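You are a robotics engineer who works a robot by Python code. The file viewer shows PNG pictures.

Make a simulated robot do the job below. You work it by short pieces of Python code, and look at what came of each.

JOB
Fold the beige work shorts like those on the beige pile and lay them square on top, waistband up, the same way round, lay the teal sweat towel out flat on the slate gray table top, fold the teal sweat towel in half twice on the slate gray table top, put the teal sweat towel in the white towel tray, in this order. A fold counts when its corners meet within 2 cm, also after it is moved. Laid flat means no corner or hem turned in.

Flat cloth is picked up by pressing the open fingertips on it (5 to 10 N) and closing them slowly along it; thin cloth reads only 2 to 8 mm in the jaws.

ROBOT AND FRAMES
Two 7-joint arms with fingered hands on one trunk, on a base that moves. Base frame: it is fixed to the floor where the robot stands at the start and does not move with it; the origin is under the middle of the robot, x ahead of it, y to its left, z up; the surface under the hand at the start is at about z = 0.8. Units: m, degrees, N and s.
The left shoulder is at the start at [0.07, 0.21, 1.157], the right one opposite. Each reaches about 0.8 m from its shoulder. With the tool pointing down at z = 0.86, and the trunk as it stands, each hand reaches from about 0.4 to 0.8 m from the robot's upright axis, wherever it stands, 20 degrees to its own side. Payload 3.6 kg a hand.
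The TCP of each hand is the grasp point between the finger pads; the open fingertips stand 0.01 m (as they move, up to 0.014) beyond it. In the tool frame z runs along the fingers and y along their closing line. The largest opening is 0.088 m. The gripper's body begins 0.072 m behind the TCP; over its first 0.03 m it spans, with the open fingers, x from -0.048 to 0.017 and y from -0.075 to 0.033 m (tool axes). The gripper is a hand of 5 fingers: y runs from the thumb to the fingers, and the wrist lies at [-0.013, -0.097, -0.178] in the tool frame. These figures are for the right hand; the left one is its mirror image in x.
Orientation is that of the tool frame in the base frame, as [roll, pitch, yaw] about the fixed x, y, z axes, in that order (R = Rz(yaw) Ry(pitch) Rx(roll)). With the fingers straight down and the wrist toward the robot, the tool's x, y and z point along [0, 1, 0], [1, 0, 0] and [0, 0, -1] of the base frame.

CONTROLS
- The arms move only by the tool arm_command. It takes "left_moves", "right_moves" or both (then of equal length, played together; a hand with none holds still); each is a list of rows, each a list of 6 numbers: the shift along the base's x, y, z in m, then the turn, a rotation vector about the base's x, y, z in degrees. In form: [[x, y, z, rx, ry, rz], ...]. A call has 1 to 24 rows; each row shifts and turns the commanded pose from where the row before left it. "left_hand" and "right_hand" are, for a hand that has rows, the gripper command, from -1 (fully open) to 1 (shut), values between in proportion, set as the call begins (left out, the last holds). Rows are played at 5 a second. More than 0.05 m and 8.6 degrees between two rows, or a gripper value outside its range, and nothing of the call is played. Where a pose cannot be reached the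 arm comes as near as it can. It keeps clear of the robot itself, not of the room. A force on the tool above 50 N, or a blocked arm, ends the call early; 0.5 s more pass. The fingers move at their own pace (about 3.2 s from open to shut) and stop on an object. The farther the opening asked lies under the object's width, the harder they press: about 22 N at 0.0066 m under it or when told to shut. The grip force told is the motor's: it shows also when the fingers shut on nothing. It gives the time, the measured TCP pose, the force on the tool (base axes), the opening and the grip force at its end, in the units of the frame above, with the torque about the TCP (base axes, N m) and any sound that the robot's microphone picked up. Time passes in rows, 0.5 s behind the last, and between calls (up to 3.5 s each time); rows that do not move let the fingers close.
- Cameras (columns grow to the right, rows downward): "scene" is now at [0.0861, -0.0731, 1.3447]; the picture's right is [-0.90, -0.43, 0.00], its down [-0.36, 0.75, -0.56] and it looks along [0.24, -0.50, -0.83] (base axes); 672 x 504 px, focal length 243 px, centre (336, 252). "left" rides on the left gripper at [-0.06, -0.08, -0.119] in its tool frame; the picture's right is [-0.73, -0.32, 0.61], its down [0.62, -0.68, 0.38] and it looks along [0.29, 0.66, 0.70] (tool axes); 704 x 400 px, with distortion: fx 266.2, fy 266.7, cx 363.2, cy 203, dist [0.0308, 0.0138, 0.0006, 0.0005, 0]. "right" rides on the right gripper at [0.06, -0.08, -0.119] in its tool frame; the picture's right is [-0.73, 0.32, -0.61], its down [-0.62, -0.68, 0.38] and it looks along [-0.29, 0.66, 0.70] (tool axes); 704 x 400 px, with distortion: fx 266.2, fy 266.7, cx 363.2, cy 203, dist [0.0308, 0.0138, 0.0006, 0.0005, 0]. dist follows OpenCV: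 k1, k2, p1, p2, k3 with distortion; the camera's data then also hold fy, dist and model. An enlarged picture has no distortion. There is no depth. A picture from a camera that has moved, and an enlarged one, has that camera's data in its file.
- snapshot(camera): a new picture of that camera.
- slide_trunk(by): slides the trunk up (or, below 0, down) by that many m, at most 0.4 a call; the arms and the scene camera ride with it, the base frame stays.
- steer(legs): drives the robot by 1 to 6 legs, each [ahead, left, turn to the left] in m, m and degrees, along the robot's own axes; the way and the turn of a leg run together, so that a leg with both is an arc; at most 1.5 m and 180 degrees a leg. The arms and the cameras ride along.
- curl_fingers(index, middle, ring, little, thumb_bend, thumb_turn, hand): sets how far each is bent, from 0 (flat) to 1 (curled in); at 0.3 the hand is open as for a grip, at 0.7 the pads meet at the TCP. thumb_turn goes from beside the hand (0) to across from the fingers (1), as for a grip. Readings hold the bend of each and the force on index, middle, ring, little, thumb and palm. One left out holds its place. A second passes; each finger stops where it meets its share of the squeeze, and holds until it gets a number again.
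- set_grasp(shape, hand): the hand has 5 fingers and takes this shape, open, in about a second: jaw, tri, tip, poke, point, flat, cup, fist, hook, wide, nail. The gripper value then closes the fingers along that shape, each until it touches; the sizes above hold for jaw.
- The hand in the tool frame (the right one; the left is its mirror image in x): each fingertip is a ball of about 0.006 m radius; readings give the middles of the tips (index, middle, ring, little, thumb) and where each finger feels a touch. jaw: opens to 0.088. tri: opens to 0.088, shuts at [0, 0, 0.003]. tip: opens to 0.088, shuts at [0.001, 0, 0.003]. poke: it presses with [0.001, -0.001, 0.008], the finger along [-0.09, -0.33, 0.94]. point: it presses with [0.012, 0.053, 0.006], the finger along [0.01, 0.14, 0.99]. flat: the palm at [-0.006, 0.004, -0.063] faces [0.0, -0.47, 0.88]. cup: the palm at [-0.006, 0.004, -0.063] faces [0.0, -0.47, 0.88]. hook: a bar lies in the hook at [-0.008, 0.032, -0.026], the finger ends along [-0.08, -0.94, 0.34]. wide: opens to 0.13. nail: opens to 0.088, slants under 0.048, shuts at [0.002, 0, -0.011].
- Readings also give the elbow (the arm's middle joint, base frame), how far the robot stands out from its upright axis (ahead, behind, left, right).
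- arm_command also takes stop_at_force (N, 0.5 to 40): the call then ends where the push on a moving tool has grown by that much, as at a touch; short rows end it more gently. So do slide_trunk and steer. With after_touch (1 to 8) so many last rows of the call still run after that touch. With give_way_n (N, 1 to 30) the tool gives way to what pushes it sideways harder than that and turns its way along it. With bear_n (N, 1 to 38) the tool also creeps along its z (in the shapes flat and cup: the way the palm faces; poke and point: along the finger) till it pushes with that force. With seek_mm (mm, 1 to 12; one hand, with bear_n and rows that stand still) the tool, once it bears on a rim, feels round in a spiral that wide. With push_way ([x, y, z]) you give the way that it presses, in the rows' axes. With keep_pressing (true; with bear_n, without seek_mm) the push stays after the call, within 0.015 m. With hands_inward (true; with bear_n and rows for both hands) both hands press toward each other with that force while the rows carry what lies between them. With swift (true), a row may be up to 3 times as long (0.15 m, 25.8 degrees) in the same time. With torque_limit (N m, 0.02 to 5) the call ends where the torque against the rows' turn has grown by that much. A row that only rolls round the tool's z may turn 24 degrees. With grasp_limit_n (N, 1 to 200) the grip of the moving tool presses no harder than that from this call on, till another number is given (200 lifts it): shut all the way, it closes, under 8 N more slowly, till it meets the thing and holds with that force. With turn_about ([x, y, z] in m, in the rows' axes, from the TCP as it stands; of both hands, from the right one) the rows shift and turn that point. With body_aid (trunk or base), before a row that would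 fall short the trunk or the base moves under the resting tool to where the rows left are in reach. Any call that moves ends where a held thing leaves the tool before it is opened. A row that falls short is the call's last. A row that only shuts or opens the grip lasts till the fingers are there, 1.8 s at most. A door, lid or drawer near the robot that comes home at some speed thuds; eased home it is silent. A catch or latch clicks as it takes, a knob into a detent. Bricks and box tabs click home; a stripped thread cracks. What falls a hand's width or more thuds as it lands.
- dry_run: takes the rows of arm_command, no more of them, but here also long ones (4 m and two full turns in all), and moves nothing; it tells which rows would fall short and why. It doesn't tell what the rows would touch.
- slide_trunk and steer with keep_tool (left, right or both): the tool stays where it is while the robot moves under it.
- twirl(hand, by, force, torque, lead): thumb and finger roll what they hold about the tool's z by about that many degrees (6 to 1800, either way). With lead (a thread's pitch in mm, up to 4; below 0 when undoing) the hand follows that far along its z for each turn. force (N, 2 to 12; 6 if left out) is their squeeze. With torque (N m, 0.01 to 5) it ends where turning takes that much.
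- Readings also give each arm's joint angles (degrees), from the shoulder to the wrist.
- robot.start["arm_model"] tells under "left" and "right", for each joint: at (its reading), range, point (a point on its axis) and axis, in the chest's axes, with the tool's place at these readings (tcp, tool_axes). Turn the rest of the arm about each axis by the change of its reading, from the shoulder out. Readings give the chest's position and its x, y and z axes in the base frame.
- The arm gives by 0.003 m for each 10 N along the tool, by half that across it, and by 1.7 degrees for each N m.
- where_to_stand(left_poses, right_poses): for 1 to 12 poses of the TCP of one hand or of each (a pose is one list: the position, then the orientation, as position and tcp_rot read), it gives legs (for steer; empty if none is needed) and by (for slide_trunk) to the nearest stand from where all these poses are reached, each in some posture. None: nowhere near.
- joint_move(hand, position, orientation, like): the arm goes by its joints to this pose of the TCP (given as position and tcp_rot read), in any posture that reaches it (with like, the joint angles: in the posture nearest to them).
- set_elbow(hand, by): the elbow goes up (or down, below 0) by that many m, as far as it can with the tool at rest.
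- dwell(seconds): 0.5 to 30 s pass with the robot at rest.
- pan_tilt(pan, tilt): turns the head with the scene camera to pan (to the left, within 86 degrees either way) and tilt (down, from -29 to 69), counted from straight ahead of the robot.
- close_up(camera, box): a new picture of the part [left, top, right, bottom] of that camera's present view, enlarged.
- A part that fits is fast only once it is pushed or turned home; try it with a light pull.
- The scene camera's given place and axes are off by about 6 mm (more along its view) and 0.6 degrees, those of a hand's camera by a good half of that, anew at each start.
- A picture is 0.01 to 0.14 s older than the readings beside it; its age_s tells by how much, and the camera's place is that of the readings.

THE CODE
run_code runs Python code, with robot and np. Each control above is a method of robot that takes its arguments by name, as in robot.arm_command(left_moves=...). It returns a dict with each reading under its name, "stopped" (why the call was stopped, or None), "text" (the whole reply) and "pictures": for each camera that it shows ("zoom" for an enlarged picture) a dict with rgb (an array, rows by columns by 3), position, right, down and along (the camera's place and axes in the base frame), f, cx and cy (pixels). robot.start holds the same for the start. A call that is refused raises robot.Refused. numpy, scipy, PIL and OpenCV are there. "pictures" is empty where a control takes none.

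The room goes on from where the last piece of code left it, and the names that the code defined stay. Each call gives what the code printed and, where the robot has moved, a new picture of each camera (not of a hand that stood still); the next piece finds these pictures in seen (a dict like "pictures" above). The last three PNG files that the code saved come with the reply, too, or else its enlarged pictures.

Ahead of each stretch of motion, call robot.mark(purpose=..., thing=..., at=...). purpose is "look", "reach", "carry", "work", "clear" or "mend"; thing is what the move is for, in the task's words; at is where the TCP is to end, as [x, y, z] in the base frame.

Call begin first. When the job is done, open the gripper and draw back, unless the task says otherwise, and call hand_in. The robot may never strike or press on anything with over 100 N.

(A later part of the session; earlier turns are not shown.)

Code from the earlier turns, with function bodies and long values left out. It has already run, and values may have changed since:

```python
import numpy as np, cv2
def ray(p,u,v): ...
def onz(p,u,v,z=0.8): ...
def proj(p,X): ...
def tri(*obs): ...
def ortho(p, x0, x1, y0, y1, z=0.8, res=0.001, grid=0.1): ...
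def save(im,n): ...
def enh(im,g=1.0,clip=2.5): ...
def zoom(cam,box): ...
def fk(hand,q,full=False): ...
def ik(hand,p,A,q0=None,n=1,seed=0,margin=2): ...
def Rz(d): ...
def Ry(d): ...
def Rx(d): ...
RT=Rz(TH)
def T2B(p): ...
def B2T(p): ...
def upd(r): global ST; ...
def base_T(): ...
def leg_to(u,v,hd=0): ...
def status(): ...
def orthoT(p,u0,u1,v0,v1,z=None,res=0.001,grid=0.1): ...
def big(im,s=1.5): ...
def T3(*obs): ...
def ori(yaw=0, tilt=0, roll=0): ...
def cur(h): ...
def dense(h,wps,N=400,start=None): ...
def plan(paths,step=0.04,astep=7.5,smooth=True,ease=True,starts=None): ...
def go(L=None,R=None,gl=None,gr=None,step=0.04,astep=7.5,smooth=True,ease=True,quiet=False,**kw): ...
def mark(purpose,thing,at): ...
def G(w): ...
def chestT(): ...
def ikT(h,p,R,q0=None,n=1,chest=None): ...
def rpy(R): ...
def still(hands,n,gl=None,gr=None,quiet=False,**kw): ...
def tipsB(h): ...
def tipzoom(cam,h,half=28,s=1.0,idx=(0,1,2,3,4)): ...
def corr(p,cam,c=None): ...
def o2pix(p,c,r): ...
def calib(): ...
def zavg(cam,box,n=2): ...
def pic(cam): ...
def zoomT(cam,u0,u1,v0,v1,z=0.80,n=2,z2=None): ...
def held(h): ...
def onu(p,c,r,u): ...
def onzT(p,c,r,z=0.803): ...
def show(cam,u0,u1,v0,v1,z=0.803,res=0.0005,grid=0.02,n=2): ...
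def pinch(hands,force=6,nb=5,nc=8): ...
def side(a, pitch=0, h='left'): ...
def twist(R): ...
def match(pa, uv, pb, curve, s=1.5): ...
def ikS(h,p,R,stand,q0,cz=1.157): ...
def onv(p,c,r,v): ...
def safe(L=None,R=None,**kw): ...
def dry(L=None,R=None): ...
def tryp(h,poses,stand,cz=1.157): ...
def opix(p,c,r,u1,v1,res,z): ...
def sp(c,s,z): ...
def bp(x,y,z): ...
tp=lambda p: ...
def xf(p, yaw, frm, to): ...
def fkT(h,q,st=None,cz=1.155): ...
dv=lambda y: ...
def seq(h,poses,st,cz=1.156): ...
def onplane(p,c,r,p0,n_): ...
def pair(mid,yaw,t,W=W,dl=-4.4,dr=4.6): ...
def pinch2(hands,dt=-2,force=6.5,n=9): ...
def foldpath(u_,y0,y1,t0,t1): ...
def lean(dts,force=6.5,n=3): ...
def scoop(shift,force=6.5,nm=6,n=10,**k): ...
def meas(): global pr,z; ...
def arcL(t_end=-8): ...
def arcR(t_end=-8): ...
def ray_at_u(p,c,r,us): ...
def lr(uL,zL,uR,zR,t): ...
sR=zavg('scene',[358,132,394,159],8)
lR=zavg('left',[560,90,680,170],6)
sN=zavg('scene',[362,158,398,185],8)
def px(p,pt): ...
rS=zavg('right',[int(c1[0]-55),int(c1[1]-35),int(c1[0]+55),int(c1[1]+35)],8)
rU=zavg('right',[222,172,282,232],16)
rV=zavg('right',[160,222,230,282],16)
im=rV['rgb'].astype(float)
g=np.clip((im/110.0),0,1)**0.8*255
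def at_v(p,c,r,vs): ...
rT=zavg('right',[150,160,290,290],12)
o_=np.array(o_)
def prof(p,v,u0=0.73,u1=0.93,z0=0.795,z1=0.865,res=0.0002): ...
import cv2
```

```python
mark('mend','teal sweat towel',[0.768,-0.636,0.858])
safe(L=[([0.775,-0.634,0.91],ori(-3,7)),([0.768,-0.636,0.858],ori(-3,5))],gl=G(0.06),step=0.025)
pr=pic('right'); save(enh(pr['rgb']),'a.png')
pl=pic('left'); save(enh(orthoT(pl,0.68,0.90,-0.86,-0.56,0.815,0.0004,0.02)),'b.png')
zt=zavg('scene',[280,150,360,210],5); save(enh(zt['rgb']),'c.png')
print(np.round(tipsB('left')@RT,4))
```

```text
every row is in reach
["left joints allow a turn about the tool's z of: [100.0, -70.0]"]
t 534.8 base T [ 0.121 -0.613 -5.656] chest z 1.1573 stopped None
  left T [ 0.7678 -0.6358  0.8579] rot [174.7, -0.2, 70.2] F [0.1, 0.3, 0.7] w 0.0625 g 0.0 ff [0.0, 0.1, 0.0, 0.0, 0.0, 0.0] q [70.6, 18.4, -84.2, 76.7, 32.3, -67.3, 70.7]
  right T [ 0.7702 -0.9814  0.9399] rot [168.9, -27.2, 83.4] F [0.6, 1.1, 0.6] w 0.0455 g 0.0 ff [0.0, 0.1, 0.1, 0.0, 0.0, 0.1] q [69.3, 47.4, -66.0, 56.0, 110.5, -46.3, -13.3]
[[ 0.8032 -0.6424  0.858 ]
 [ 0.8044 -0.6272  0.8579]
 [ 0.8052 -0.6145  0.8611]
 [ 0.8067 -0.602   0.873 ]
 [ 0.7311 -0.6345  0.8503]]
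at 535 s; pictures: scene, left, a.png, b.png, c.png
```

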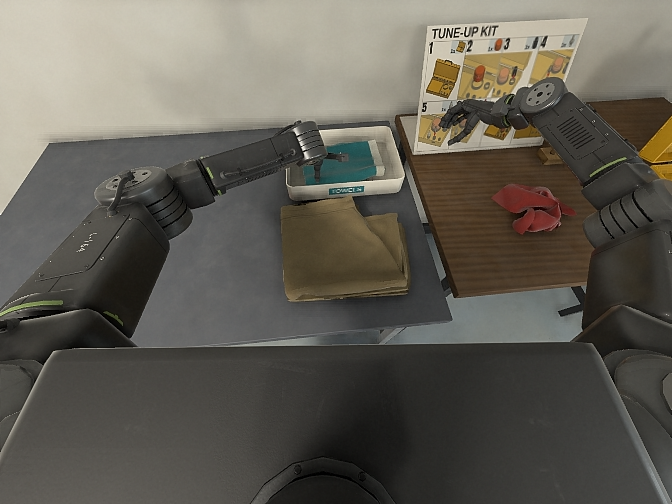

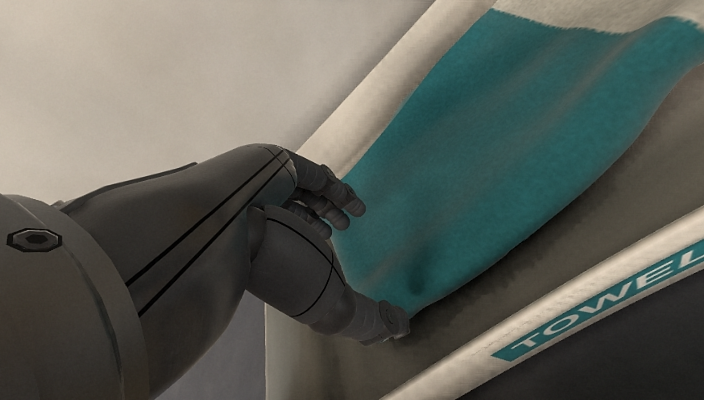

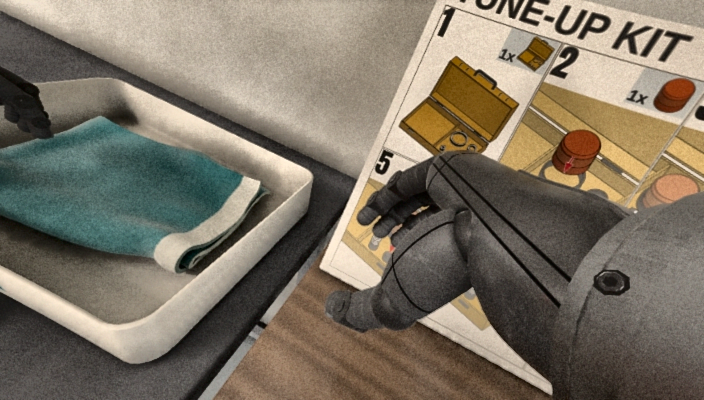

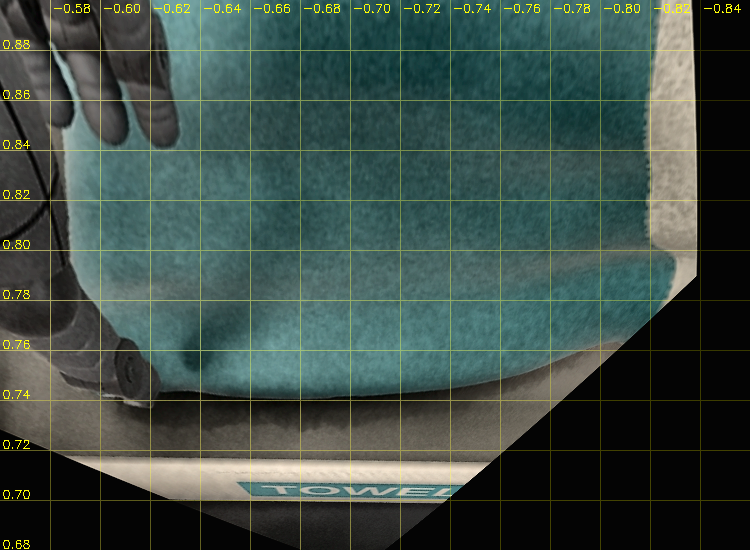

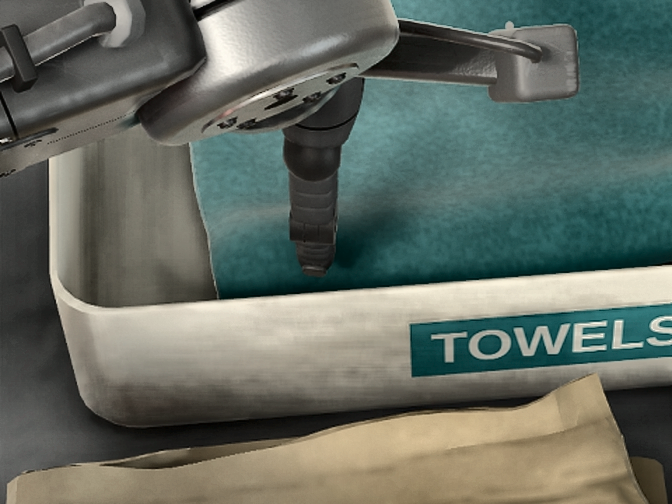

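```python
mark('mend','teal sweat towel',[0.775,-0.713,0.822])
pL=cur('left')[0]
L=[(list(pL),ori(-3,5)),([0.768,-0.636,0.856],ori(-2,6)),([0.7685,-0.636,0.85],ori(-1,7)),([0.769,-0.636,0.826],ori(-1,8))]
R=[([0.775,-0.88,0.945],ori(6,9,14)),([0.780,-0.805,0.91],ori(8,8,2)),([0.781,-0.79,0.865],ori(8,8)),([0.781,-0.79,0.826],ori(8,8))]
safe(L=L,R=R,gr=G(0.06),step=0.025,quiet=True)
still('lr',6,bear_n=4.5)
print(np.round(tipsB('left')@RT,4)); print(np.round(tipsB('right')@RT,4))
```

```text
every row is in reach
["left joints allow a turn about the tool's z of: [50.0, -60.0]", "right joints allow a turn about the tool's z of: [90.0, -20.0]"]
["left joints allow a turn about the tool's z of: [50.0, -60.0]", "right joints allow a turn about the tool's z of: [90.0, -20.0]"]
t 540.2 base T [ 0.121 -0.613 -5.656] chest z 1.158 stopped None
  left T [ 0.7694 -0.6363  0.823 ] rot [172.2, 0.3, 72.5] F [0.1, 0.3, 2.3] w 0.0622 g 0.1 ff [0.1, 0.0, 0.0, 0.0, 0.0, 0.0] q [67.4, 16.7, -86.6, 73.5, 25.9, -64.2, 76.9]
  right T [ 0.7815 -0.7887  0.8212] rot [171.8, -0.5, 81.2] F [0.0, 0.8, 2.2] w 0.0596 g 0.0 ff [0.0, 0.0, 0.0, 0.0, 0.0, 0.0] q [71.9, 27.8, -92.4, 70.5, 43.0, -39.0, 51.8]
[[ 0.8051 -0.6415  0.8247]
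 [ 0.8055 -0.6277  0.8251]
 [ 0.8057 -0.6136  0.8276]
 [ 0.8063 -0.6009  0.8394]
 [ 0.733  -0.6366  0.8138]]
[[ 0.816  -0.7786  0.8234]
 [ 0.8188 -0.7931  0.8229]
 [ 0.8204 -0.8065  0.8257]
 [ 0.8207 -0.8192  0.8367]
 [ 0.7456 -0.7934  0.813 ]]
at 540 s; pictures: scene, right, left
```

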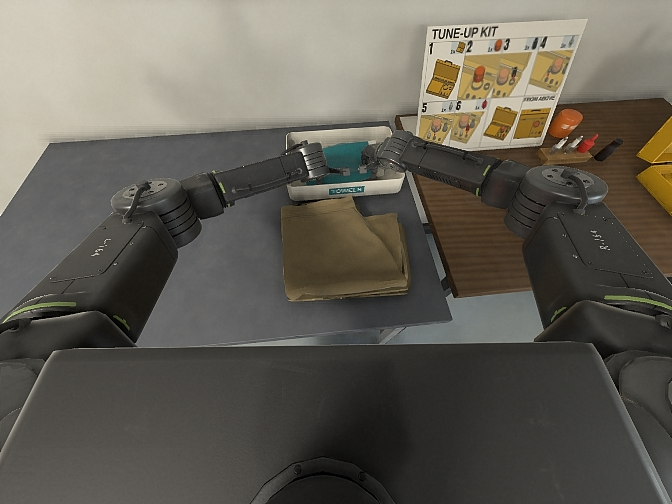

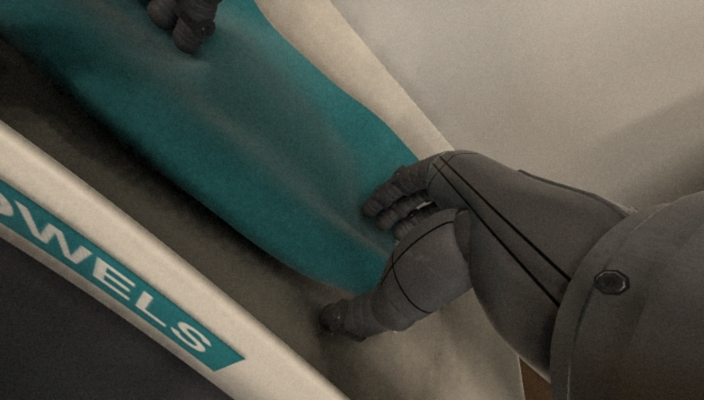

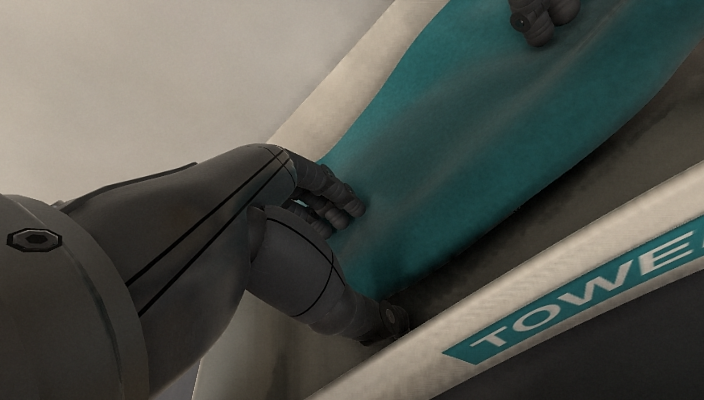

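```python
mark('mend','teal sweat towel',[0.770,-0.713,0.822])
scoop({'left':-0.005,'right':-0.006},force=3.5,nm=7,n=12)
zt=zavg('scene',[270,120,420,207],4); save(enh(zt['rgb']),'a.png')
```

```text
left [ 0.7643 -0.636   0.8279] [0.6, 0.1, 3.5] gap 0.0190/0.0193 grip 21.9 None
right [ 0.7756 -0.7895  0.8255] [1.5, 0.6, 4.4] gap 0.0214/0.0217 grip 22.2 None
at 546 s; pictures: scene, right, left, a.png
```

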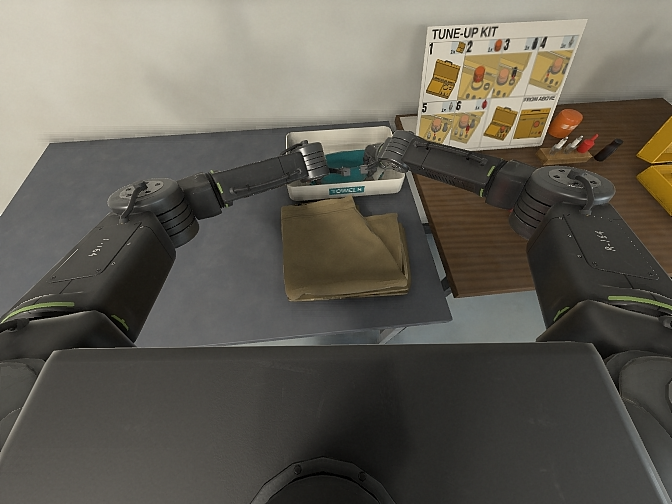

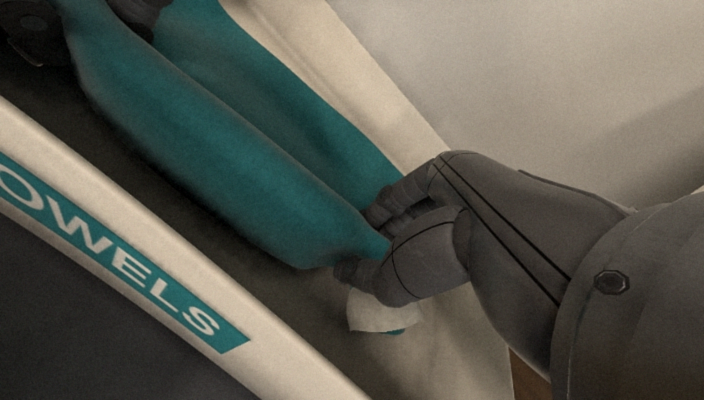

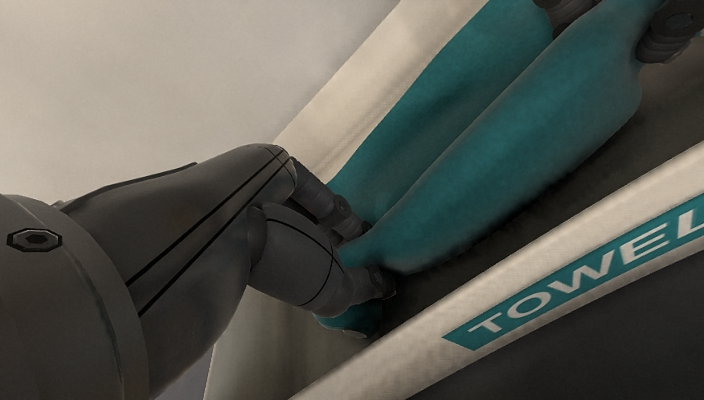

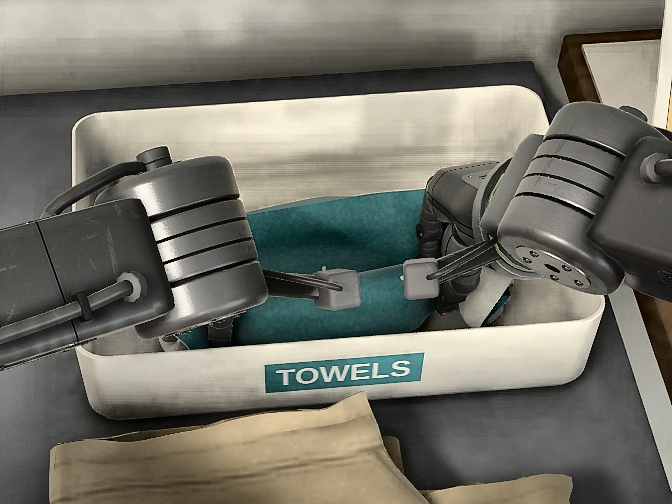

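```python
pL,pR=cur('left')[0],cur('right')[0]
Wt=float(np.linalg.norm((pL-pR)[:2])); print(Wt)
wp=[pair([0.778,-0.713,0.87],3,10,W=Wt),pair([0.795,-0.71,0.95],0,17,W=Wt),pair([0.785,-0.695,1.06],-4,27,W=Wt)]
mark('mend','teal sweat towel',[0.785,-0.695,1.06])
safe(L=[w[0] for w in wp],R=[w[1] for w in wp],step=0.022)
print(held('left'),held('right'))
zt=zavg('scene',[280,65,410,162],5); save(enh(zt['rgb']),'a.png')
```

```text
0.15396639243679122
every row is in reach
["left joints allow a turn about the tool's z of: [120.0, -90.0]", "right joints allow a turn about the tool's z of: [100.0, -120.0]"]
t 548.6 base T [ 0.121 -0.613 -5.656] chest z 1.1567 stopped None
  left T [ 0.7903 -0.618   1.058 ] rot [153.3, 0.0, 64.8] F [-0.3, -0.2, -0.2] w 0.0 g 21.9 ff [0.1, 0.0, 0.0, 0.1, 0.0, 0.0] q [84.1, 28.5, -78.8, 94.8, 27.4, -70.2, 69.1]
  right T [ 0.7796 -0.7721  1.0581] rot [153.2, 0.1, 73.6] F [1.8, 0.2, 0.0] w 0.0033 g 22.0 ff [0.0, 0.1, 0.0, 0.0, 0.1, 0.0] q [86.9, 35.0, -82.5, 96.1, 31.7, -62.0, 67.0]
gap 0.0191/0.0192 grip 21.9 gap 0.0212/0.0210 grip 22.0
at 549 s; pictures: scene, right, left, a.png
```

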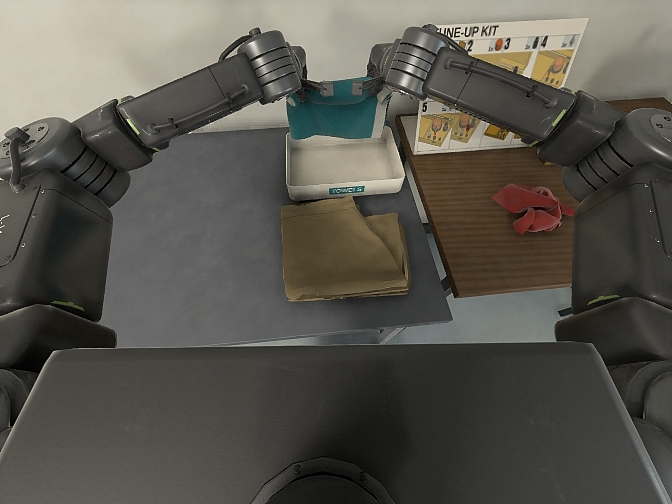

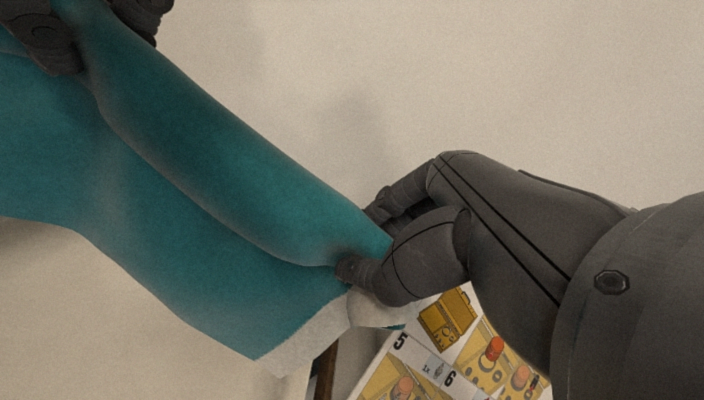

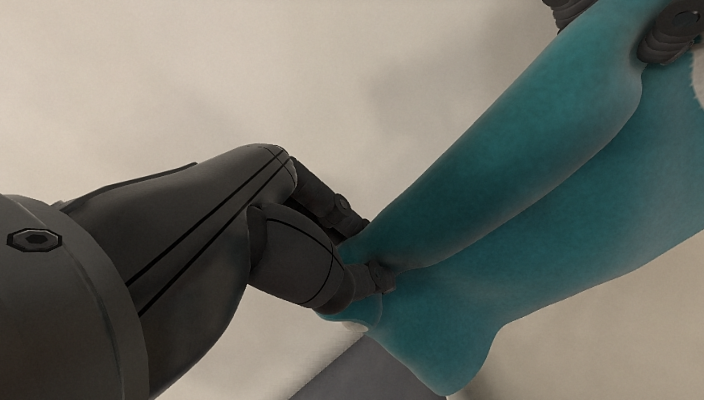

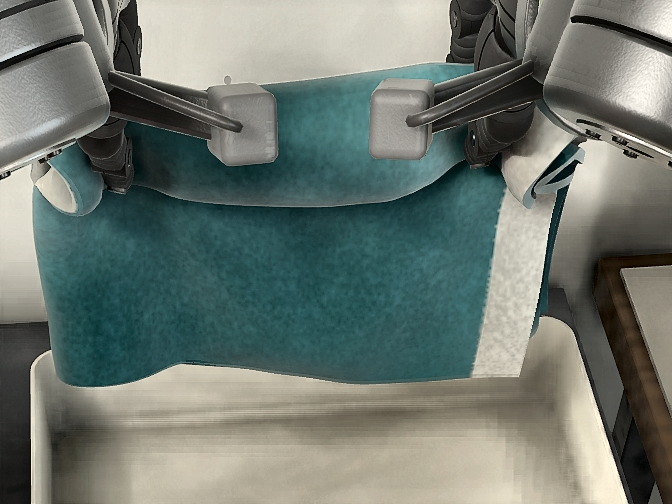

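```python
pl=pic('left'); pr=pic('right')
pL,pR=cur('left')[0],cur('right')[0]
c=T3((zt,519,377),(pr,279,380)); print('C corner',c,c[0]-pR)
c=T3((zt,470,377),(pr,253,360)); print('C stripe',c,c[0]-pR)
c=T3((zt,185,363),(pl,501,326)); print('C notch',c,c[0]-pL)
c=T3((zt,70,384),(pl,446,397)); print('foot',c,c[0]-pL)
zA=zavg('scene',[365,85,405,145],8); save(enh(zA['rgb']),'a.png')
zB=zavg('scene',[280,88,330,148],8); save(enh(zB['rgb']),'b.png')
```

```text
C corner (array([ 0.7803, -0.8068,  0.9313]), array([0.0001, 0.0001])) [ 0.0007 -0.0347 -0.1268]
C stripe (array([ 0.7848, -0.7823,  0.9298]), array([0.0005, 0.0005])) [ 0.0052 -0.0102 -0.1283]
C notch (array([ 0.7975, -0.64  ,  0.9402]), array([0.0009, 0.0009])) [ 0.0072 -0.022  -0.1178]
foot (array([ 0.7778, -0.583 ,  0.9476]), array([0.0009, 0.0009])) [-0.0125  0.035  -0.1104]
at 549 s; pictures: a.png, b.png
```

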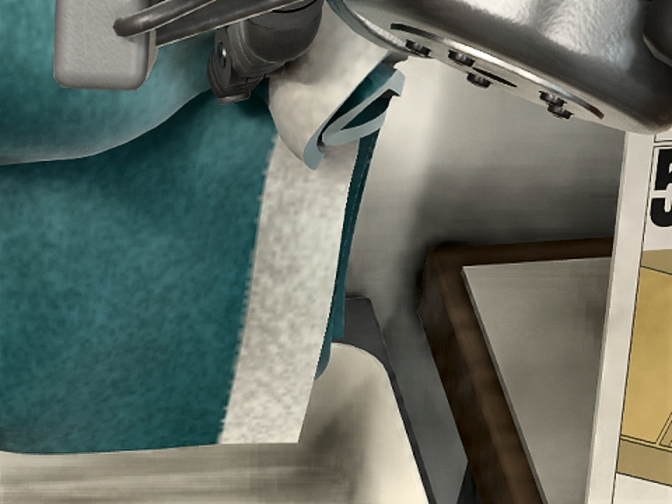

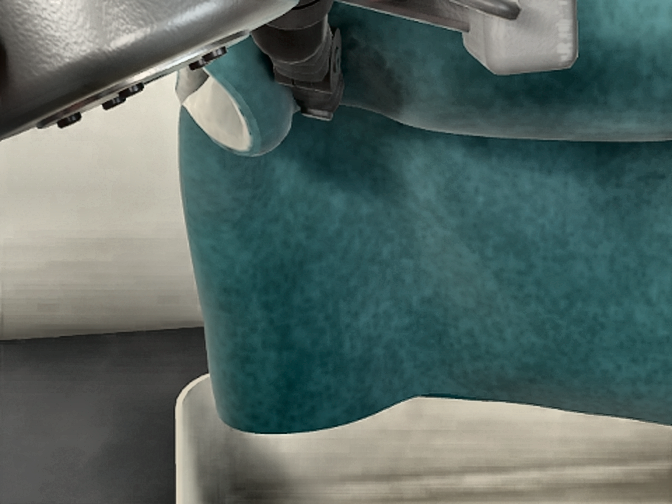

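```python
print('D',ray_at_u(zA,320,378,[0.785,0.79,0.80]),'B',ray_at_u(zA,343,340,[0.79,0.80,0.81]))
mark('mend','teal sweat towel',[0.58,-0.20,1.06])
upd(robot.steer(legs=[leg_to(-0.10,-0.19,0)]))
status(); print(held('left'),held('right'))
ps=pic('scene')
ze=zoomT('scene',0.28,0.42,-0.40,0.0,0.80,3); save(orthoT(ze,0.28,0.42,-0.40,0.0,0.80,0.0005,0.02),'a.png')
```

```text
D [array([ 0.785 , -0.8118,  0.9497]), array([ 0.79  , -0.8135,  0.9461]), array([ 0.8   , -0.8168,  0.9387])] B [array([ 0.79  , -0.8184,  0.9583]), array([ 0.8   , -0.8219,  0.9512]), array([ 0.81  , -0.8253,  0.944 ])]
t 551.8 base T [-0.108 -0.186  0.144] chest z 1.1568 stopped None
  left T [ 0.5628 -0.1233  1.0584] rot [153.3, 0.2, 70.6] F [-0.3, -0.2, -0.1] w 0.0 g 22.4 ff [0.1, 0.0, 0.0, 0.0, 0.0, 0.1] q [84.1, 28.3, -78.9, 94.5, 27.5, -69.9, 69.0]
  right T [ 0.5679 -0.2778  1.0589] rot [153.1, 0.3, 79.5] F [1.3, 1.0, 0.2] w 0.0033 g 22.6 ff [0.1, 0.0, 0.0, 0.0, 0.0, 0.0] q [86.8, 34.9, -82.5, 95.8, 31.7, -61.8, 66.9]
gap 0.0191/0.0192 grip 22.4 gap 0.0214/0.0212 grip 22.6
at 554 s; pictures: scene, right, left, a.png
```

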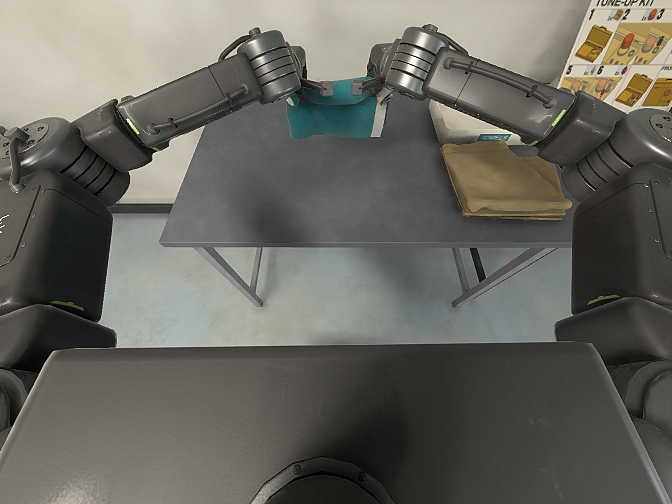

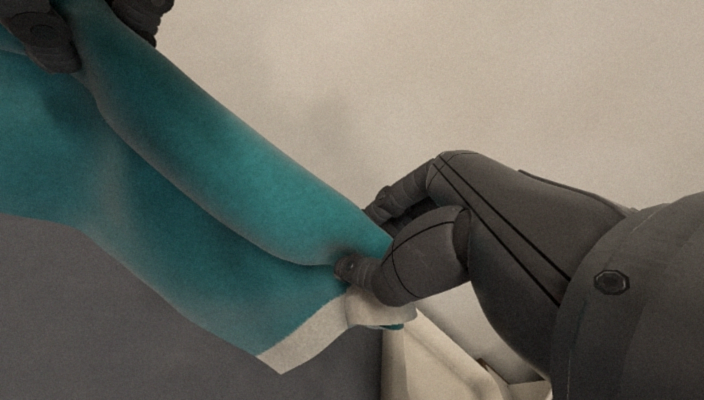

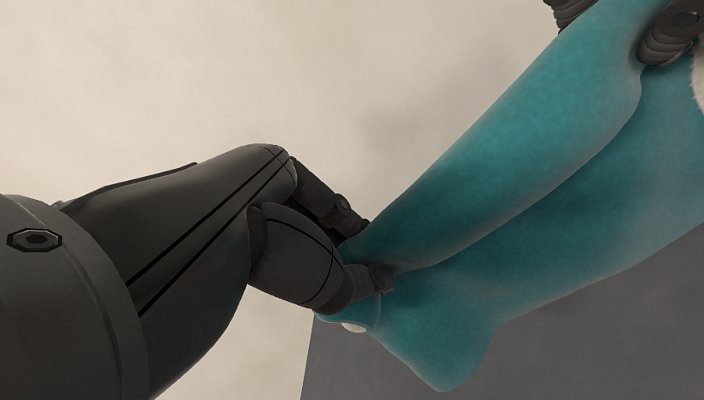

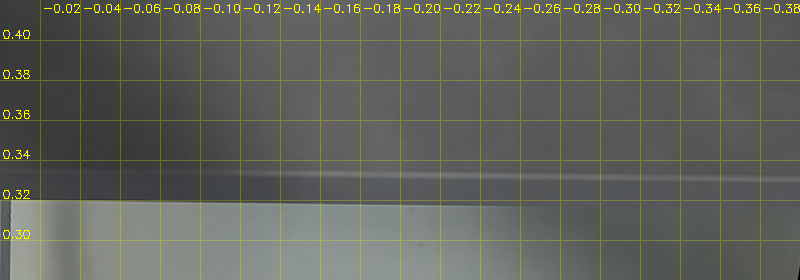

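```python
bT=base_T(); YE=-0.8; VM=-0.20
pts=[(0.44,1.0,32),(0.325,0.955,40),(0.305,0.905,40),(0.312,0.862,36),(0.355,0.842,26),(0.40,0.834,16),(0.428,0.832,10)]
wp=[pair([u,VM,zz],YE,t,W=Wt) for u,zz,t in pts]
L=[w[0] for w in wp]; R=[w[1] for w in wp]
print(seq('left',L,bT)); print(seq('right',R,bT))
print(dry(L,R)['text'][:600])
```

```text
0.0/37/123/-78 0.0/26/141/-78 0.0/30/138/-73 0.0/31/132/-70 0.0/27/124/-72 0.0/20/114/-74 0.0/17/107/-77
0.0/44/126/-78 1.3/13/141/-64 0.0/21/141/-57 0.0/21/134/-55 0.0/13/127/-61 0.0/1/117/-70 0.0/-1/109/-75
right hand would fall short: row 6 (row 6: joint 4 at its end (1 is at the shoulder); short by 0.014 m and 1.0 degrees; another posture of the arm reaches the last pose; with body_aid the robot looks for a place from which the rows are in reach)
right hand would fall short: row 6 (row 6: joint 4 at its end (1 is at the shoulder); short by 0.014 m and 1.0 degrees; another posture of the arm reaches the last pose; with body_aid the robot looks for a place from which the rows are in reach)
left fingertips at the last pose, as now bent (base frame): [[0.377, -0.252, 0.829], [0.383, -0.239, 0.827], [0.384, -0.223, 0.831], [0.387, -0.211, 0.842], [0.36, -0.241, 0.826]]
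right fingertips at the last pose, as now bent (base frame): [[0.341, -0.385, 0.828], [0.337, -0.401, 0.829], [0.326, -0.414, 0.831], [0.321, -0.426, 0.842], [0.32, -0.384, 0
at 554 s; pictures: scene
```

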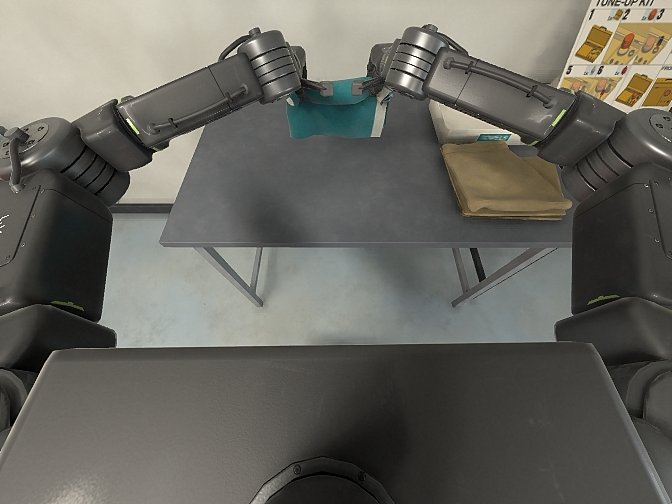

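```python
mark('mend','teal sweat towel',[0.428,VM,0.832])
upd(robot.steer(legs=[leg_to(-0.175,-0.195,0)]))
bT=base_T(); print(bT)
pts=[(0.40,1.01,30),(0.315,0.955,33),(0.303,0.905,33),(0.312,0.862,30),(0.355,0.842,22),(0.40,0.834,14),(0.425,0.832,10)]
wp=[pair([u,VM,zz],YE,t,W=Wt) for u,zz,t in pts]
L=[w[0] for w in wp]; R=[w[1] for w in wp]
print(seq('left',L,bT)); print(seq('right',R,bT))
safe(L=L[:3],R=R[:3],step=0.025)
print(held('left'),held('right'))
zt=zoomT('scene',0.26,0.36,-0.36,-0.04,0.76,4,0.95); save(enh(zt['rgb']),'a.png')
```

```text
(np.float64(-0.17360683285306763), np.float64(-0.19665189443971043), np.float64(0.24367192820181316))
0.0/38/118/-76 0.0/20/133/-78 0.0/25/130/-72 0.0/26/124/-67 0.0/22/113/-68 0.0/18/100/-70 0.0/16/92/-70
0.0/40/119/-76 0.0/20/134/-78 0.0/25/132/-71 0.0/26/125/-67 0.0/22/114/-68 0.0/18/102/-70 0.0/16/94/-71
every row is in reach
["left joints allow a turn about the tool's z of: [300.0, -30.0]", "right joints allow a turn about the tool's z of: [30.0, -300.0]"]
t 562.4 base T [-0.174 -0.197  0.244] chest z 1.1571 stopped None
  left T [ 0.3058 -0.1228  0.9037] rot [147.3, 0.3, 68.1] F [-0.2, -0.7, 0.4] w 0.0 g 21.7 ff [0.0, 0.0, 0.0, 0.0, 0.1, 0.0] q [2.3, 13.5, -32.5, 131.6, -22.6, -65.5, 32.7]
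  right T [ 0.3034 -0.2764  0.9033] rot [147.2, 0.1, 77.0] F [1.0, 0.6, 1.0] w 0.0019 g 22.2 ff [0.0, 0.0, 0.1, 0.0, 0.0, 0.0] q [0.8, 12.4, -31.5, 132.2, -23.9, -65.4, 31.8]
gap 0.0206/0.0186 grip 21.7 gap 0.0212/0.0180 grip 22.2
at 563 s; pictures: scene, right, left, a.png
```

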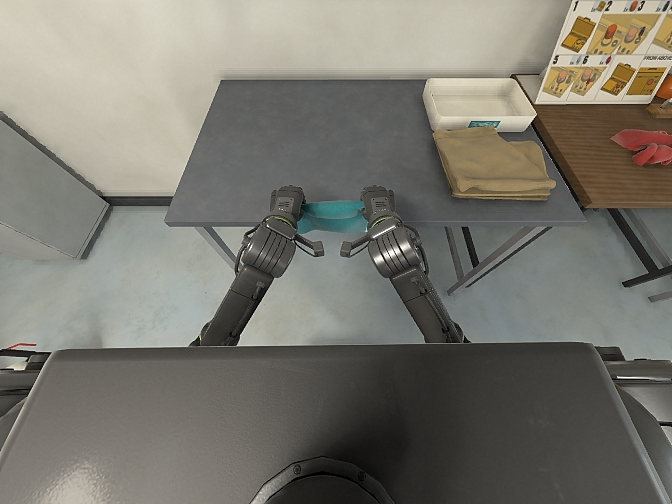

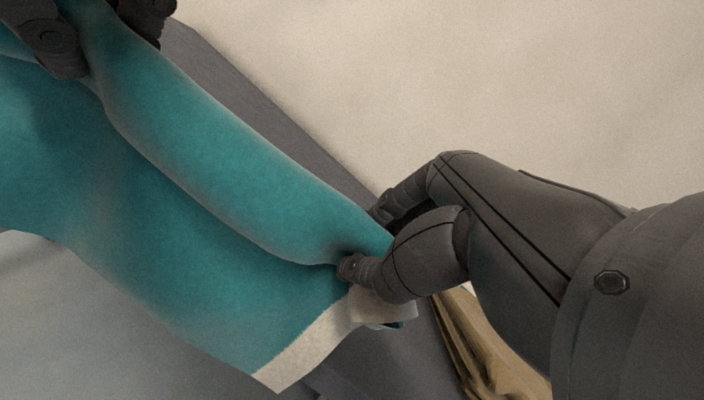

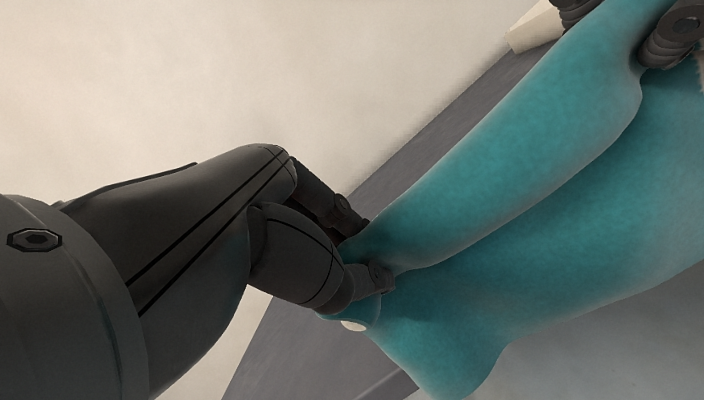

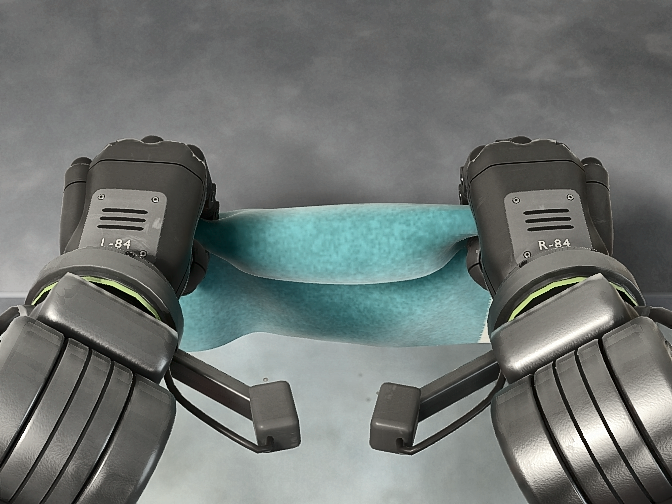

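```python
mark('mend','teal sweat towel',[0.41,VM,0.834])
pts=[(0.310,0.862,30),(0.355,0.842,22),(0.41,0.834,12)]
wp=[pair([u,VM,zz],YE,t,W=Wt) for u,zz,t in pts]
safe(L=[w[0] for w in wp],R=[w[1] for w in wp],step=0.014)
print(held('left'),held('right'))
zt=zoomT('scene',0.27,0.46,-0.36,-0.04,0.79,4,0.84); save(enh(zt['rgb']),'a.png')
```

```text
every row is in reach
["left joints allow a turn about the tool's z of: [140.0, -30.0]", "right joints allow a turn about the tool's z of: [30.0, -140.0]"]
t 566.7 base T [-0.174 -0.197  0.244] chest z 1.1567 stopped None
  left T [ 0.4109 -0.1229  0.8348] rot [167.6, 0.0, 68.0] F [-1.3, -0.2, 2.8] w 0.0 g 21.8 ff [0.0, 0.0, 0.0, 0.1, 0.0, 0.0] q [26.8, 13.4, -34.8, 99.6, 0.7, -71.2, 33.2]
  right T [ 0.4096 -0.2771  0.8343] rot [168.0, -0.1, 77.2] F [0.5, 2.0, 1.1] w 0.0007 g 22.5 ff [0.1, 0.0, 0.1, 0.1, 0.0, 0.0] q [25.5, 12.5, -32.7, 100.1, -0.3, -72.0, 32.2]
gap 0.0199/0.0190 grip 21.8 gap 0.0210/0.0191 grip 22.5
at 567 s; pictures: scene, right, left, a.png
```

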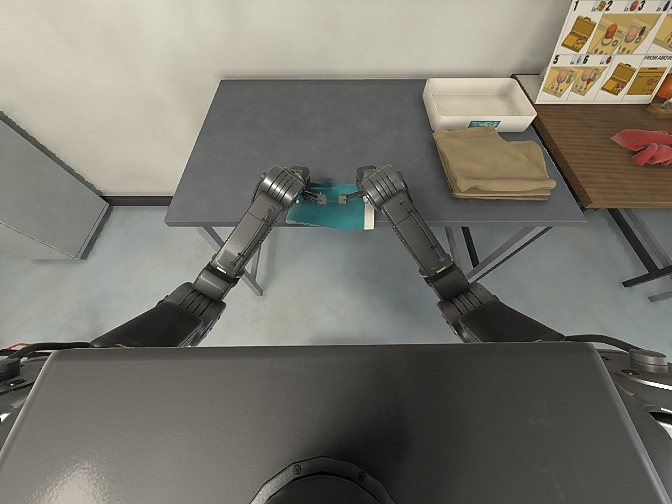

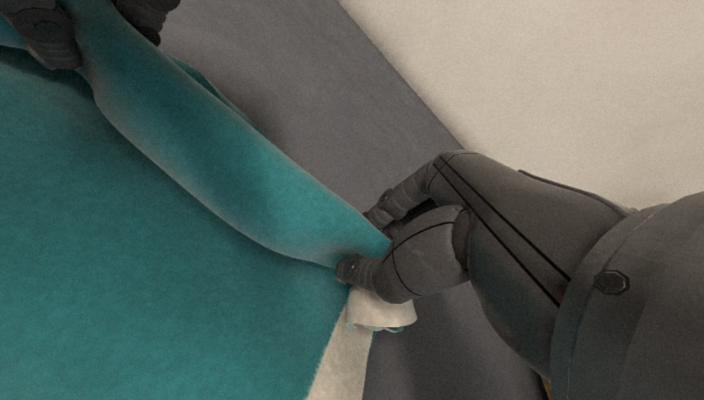

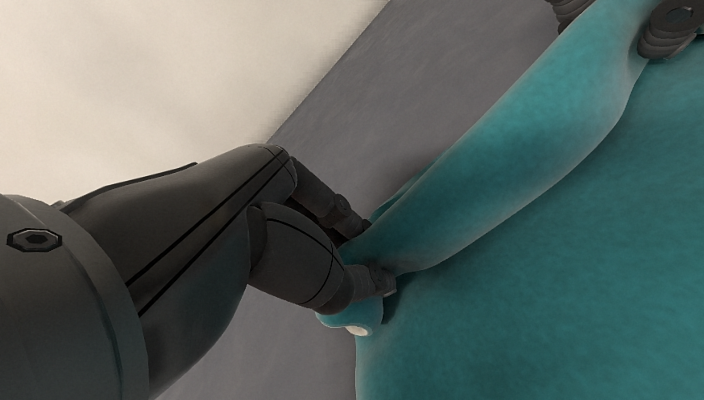

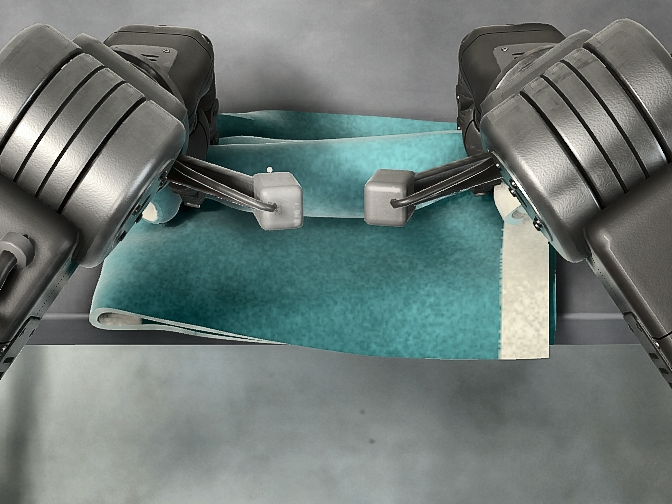

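```python
z1=zavg('scene',[300,172,365,205],6); save(enh(z1['rgb']),'a.png')
z2=zavg('right',[140,20,290,150],6); save(enh(z2['rgb']),'b.png')
save(orthoT(zt,0.27,0.47,-0.35,-0.05,0.808,0.0004,0.02),'c.png')
```

```text
at 567 s; pictures: a.png, b.png, c.png
```

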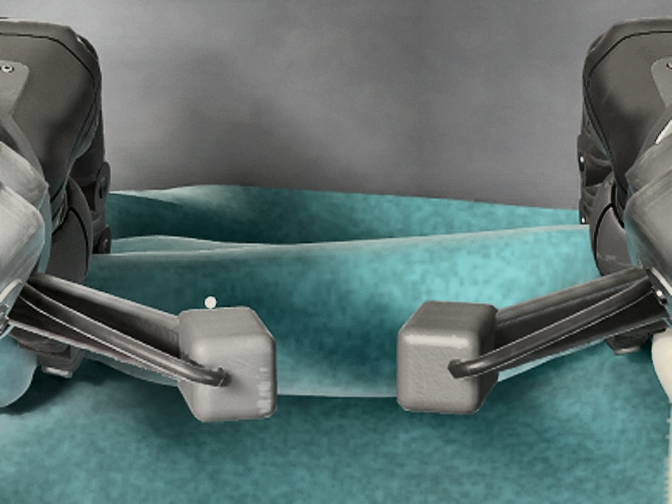

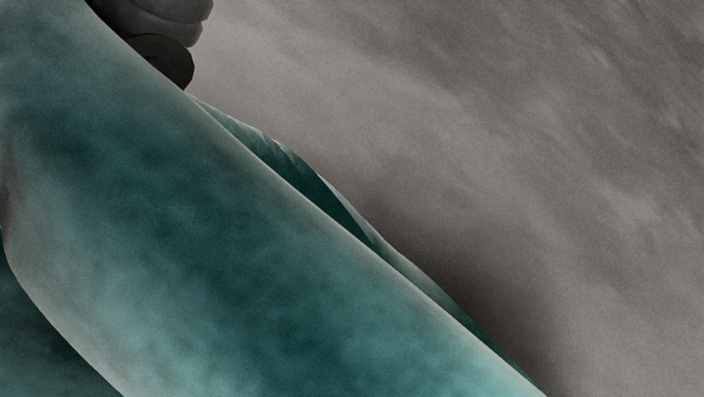

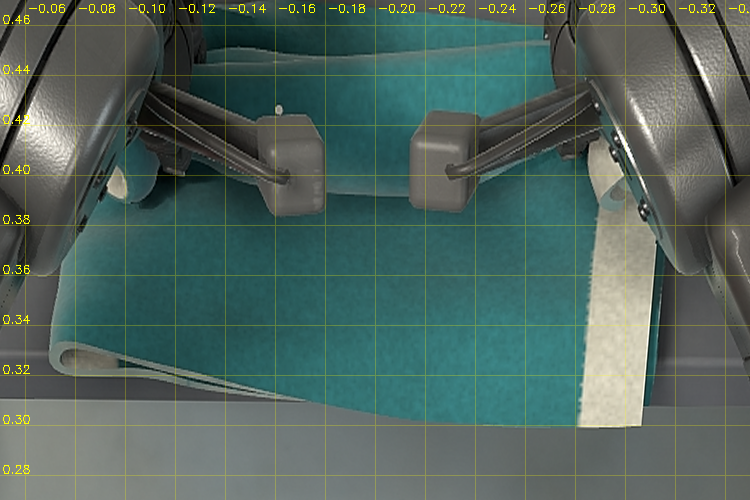

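```python
z1=zavg('scene',[355,200,395,235],10); save(enh(z1['rgb']),'a.png')
z2=zavg('right',[310,280,450,400],8); save(enh(z2['rgb']),'b.png')
z3=zavg('scene',[280,203,325,235],10); save(enh(z3['rgb']),'c.png')
```

```text
at 567 s; pictures: a.png, b.png, c.png
```

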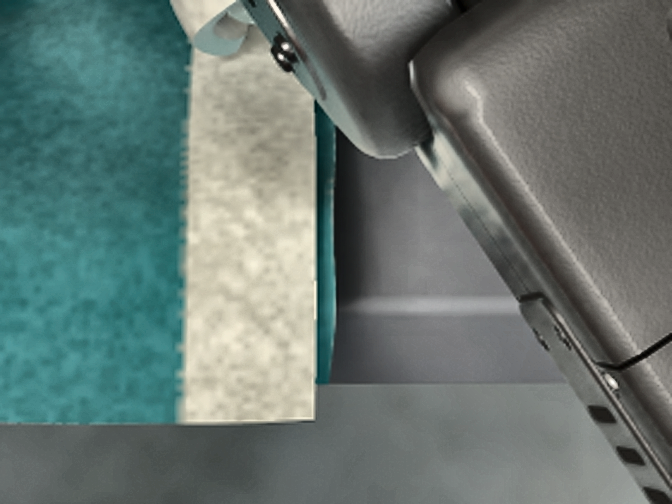

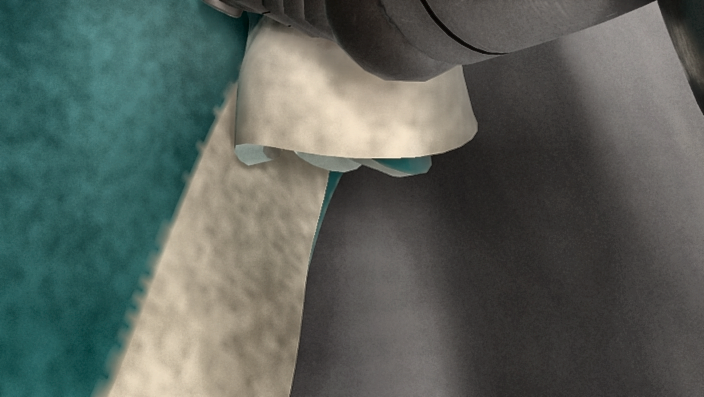

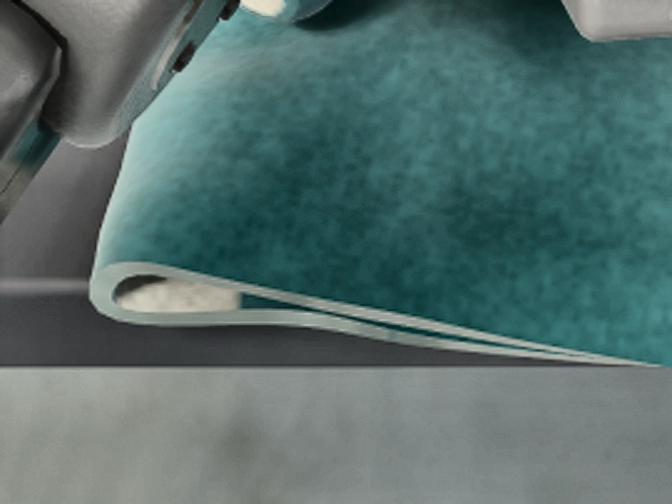

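```python
mark('mend','teal sweat towel',[0.403,VM,0.834])
safe(L=[([0.396,-0.123,0.834],ori(0,12))],R=[([0.408,-0.2765,0.834],ori(8,12))],step=0.008,quiet=True)
still('lr',8,gl=G(0.05),gr=G(0.05))
zt=zoomT('scene',0.27,0.52,-0.36,-0.04,0.79,4,0.84); save(enh(zt['rgb']),'a.png')
```

```text
every row is in reach
["left joints allow a turn about the tool's z of: [160.0, -20.0]", "right joints allow a turn about the tool's z of: [30.0, -140.0]"]
["left joints allow a turn about the tool's z of: [160.0, -20.0]", "right joints allow a turn about the tool's z of: [30.0, -140.0]"]
t 570.1 base T [-0.174 -0.197  0.244] chest z 1.1567 stopped None
  left T [ 0.3964 -0.123   0.8334] rot [168.0, 0.0, 73.1] F [0.2, -0.1, 0.4] w 0.0496 g 0.1 ff [0.1, 0.0, 0.1, 0.0, 0.1, 0.0] q [24.5, 11.8, -35.0, 102.4, -5.0, -75.6, 37.5]
  right T [ 0.4081 -0.2763  0.833 ] rot [167.6, -0.1, 80.9] F [0.8, 0.4, 0.3] w 0.0511 g 0.1 ff [0.0, 0.0, 0.0, 0.0, 0.1, 0.0] q [25.2, 14.0, -32.8, 100.8, 2.9, -69.8, 29.4]
at 570 s; pictures: scene, right, left, a.png
```

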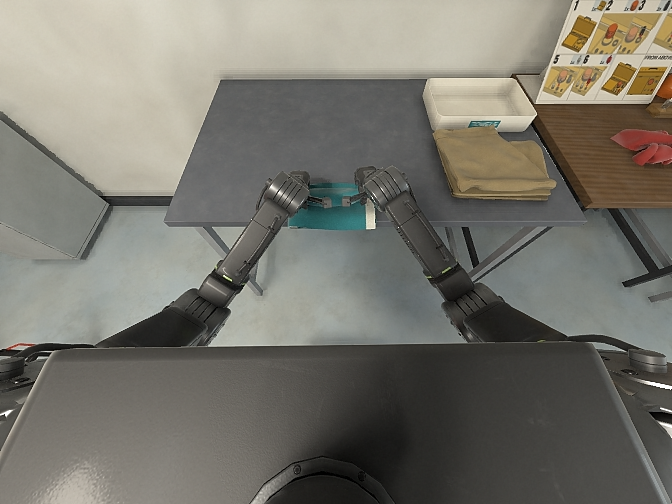

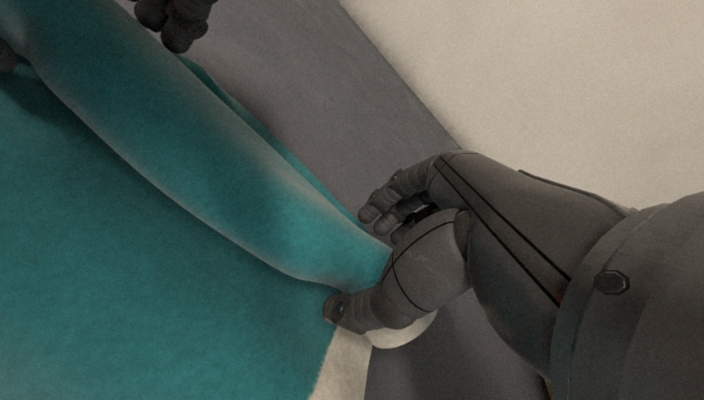

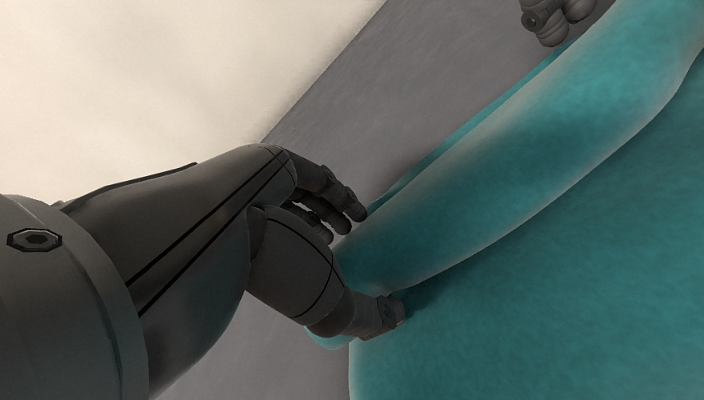

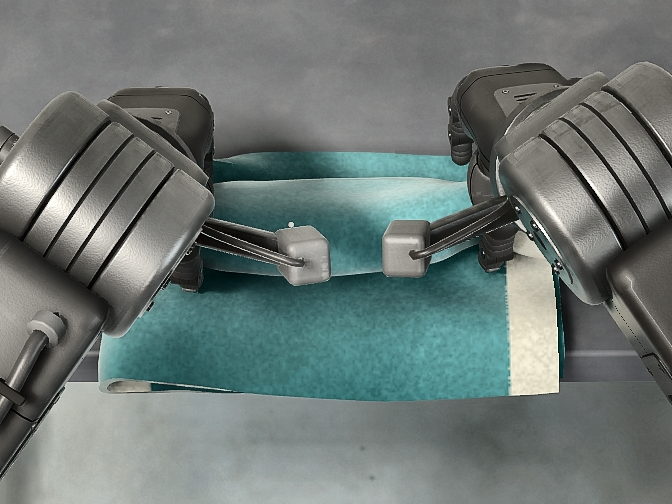

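```python
mark('mend','teal sweat towel',[0.33,VM,0.90])
L=[([0.394,-0.123,0.865],ori(-1,15)),([0.375,-0.118,0.895],ori(-2,25)),([0.30,-0.112,0.89],ori(-3,38))]
R=[([0.404,-0.2765,0.865],ori(7,15)),([0.38,-0.277,0.895],ori(5,25)),([0.30,-0.277,0.89],ori(3,38))]
safe(L=L,R=R,step=0.018)
zt=zoomT('scene',0.27,0.52,-0.36,-0.04,0.79,4,0.84); save(enh(zt['rgb']),'a.png')
```

```text
every row is in reach
["left joints allow a turn about the tool's z of: [290.0, -50.0]", "right joints allow a turn about the tool's z of: [40.0, -290.0]"]
t 572.7 base T [-0.174 -0.197  0.244] chest z 1.1573 stopped None
  left T [ 0.2997 -0.1127  0.8901] rot [142.3, -0.2, 70.2] F [-0.7, -0.3, 0.6] w 0.0496 g 0.0 ff [0.1, 0.0, 0.0, 0.1, 0.1, 0.0] q [2.4, 22.6, -39.4, 130.6, -32.7, -62.1, 48.5]
  right T [ 0.2995 -0.2769  0.8905] rot [142.3, 0.2, 76.4] F [1.3, 0.4, 1.0] w 0.0511 g 0.0 ff [0.0, 0.0, 0.0, 0.0, 0.0, 0.1] q [0.2, 19.1, -37.0, 130.4, -32.9, -60.3, 44.5]
at 573 s; pictures: scene, right, left, a.png
```

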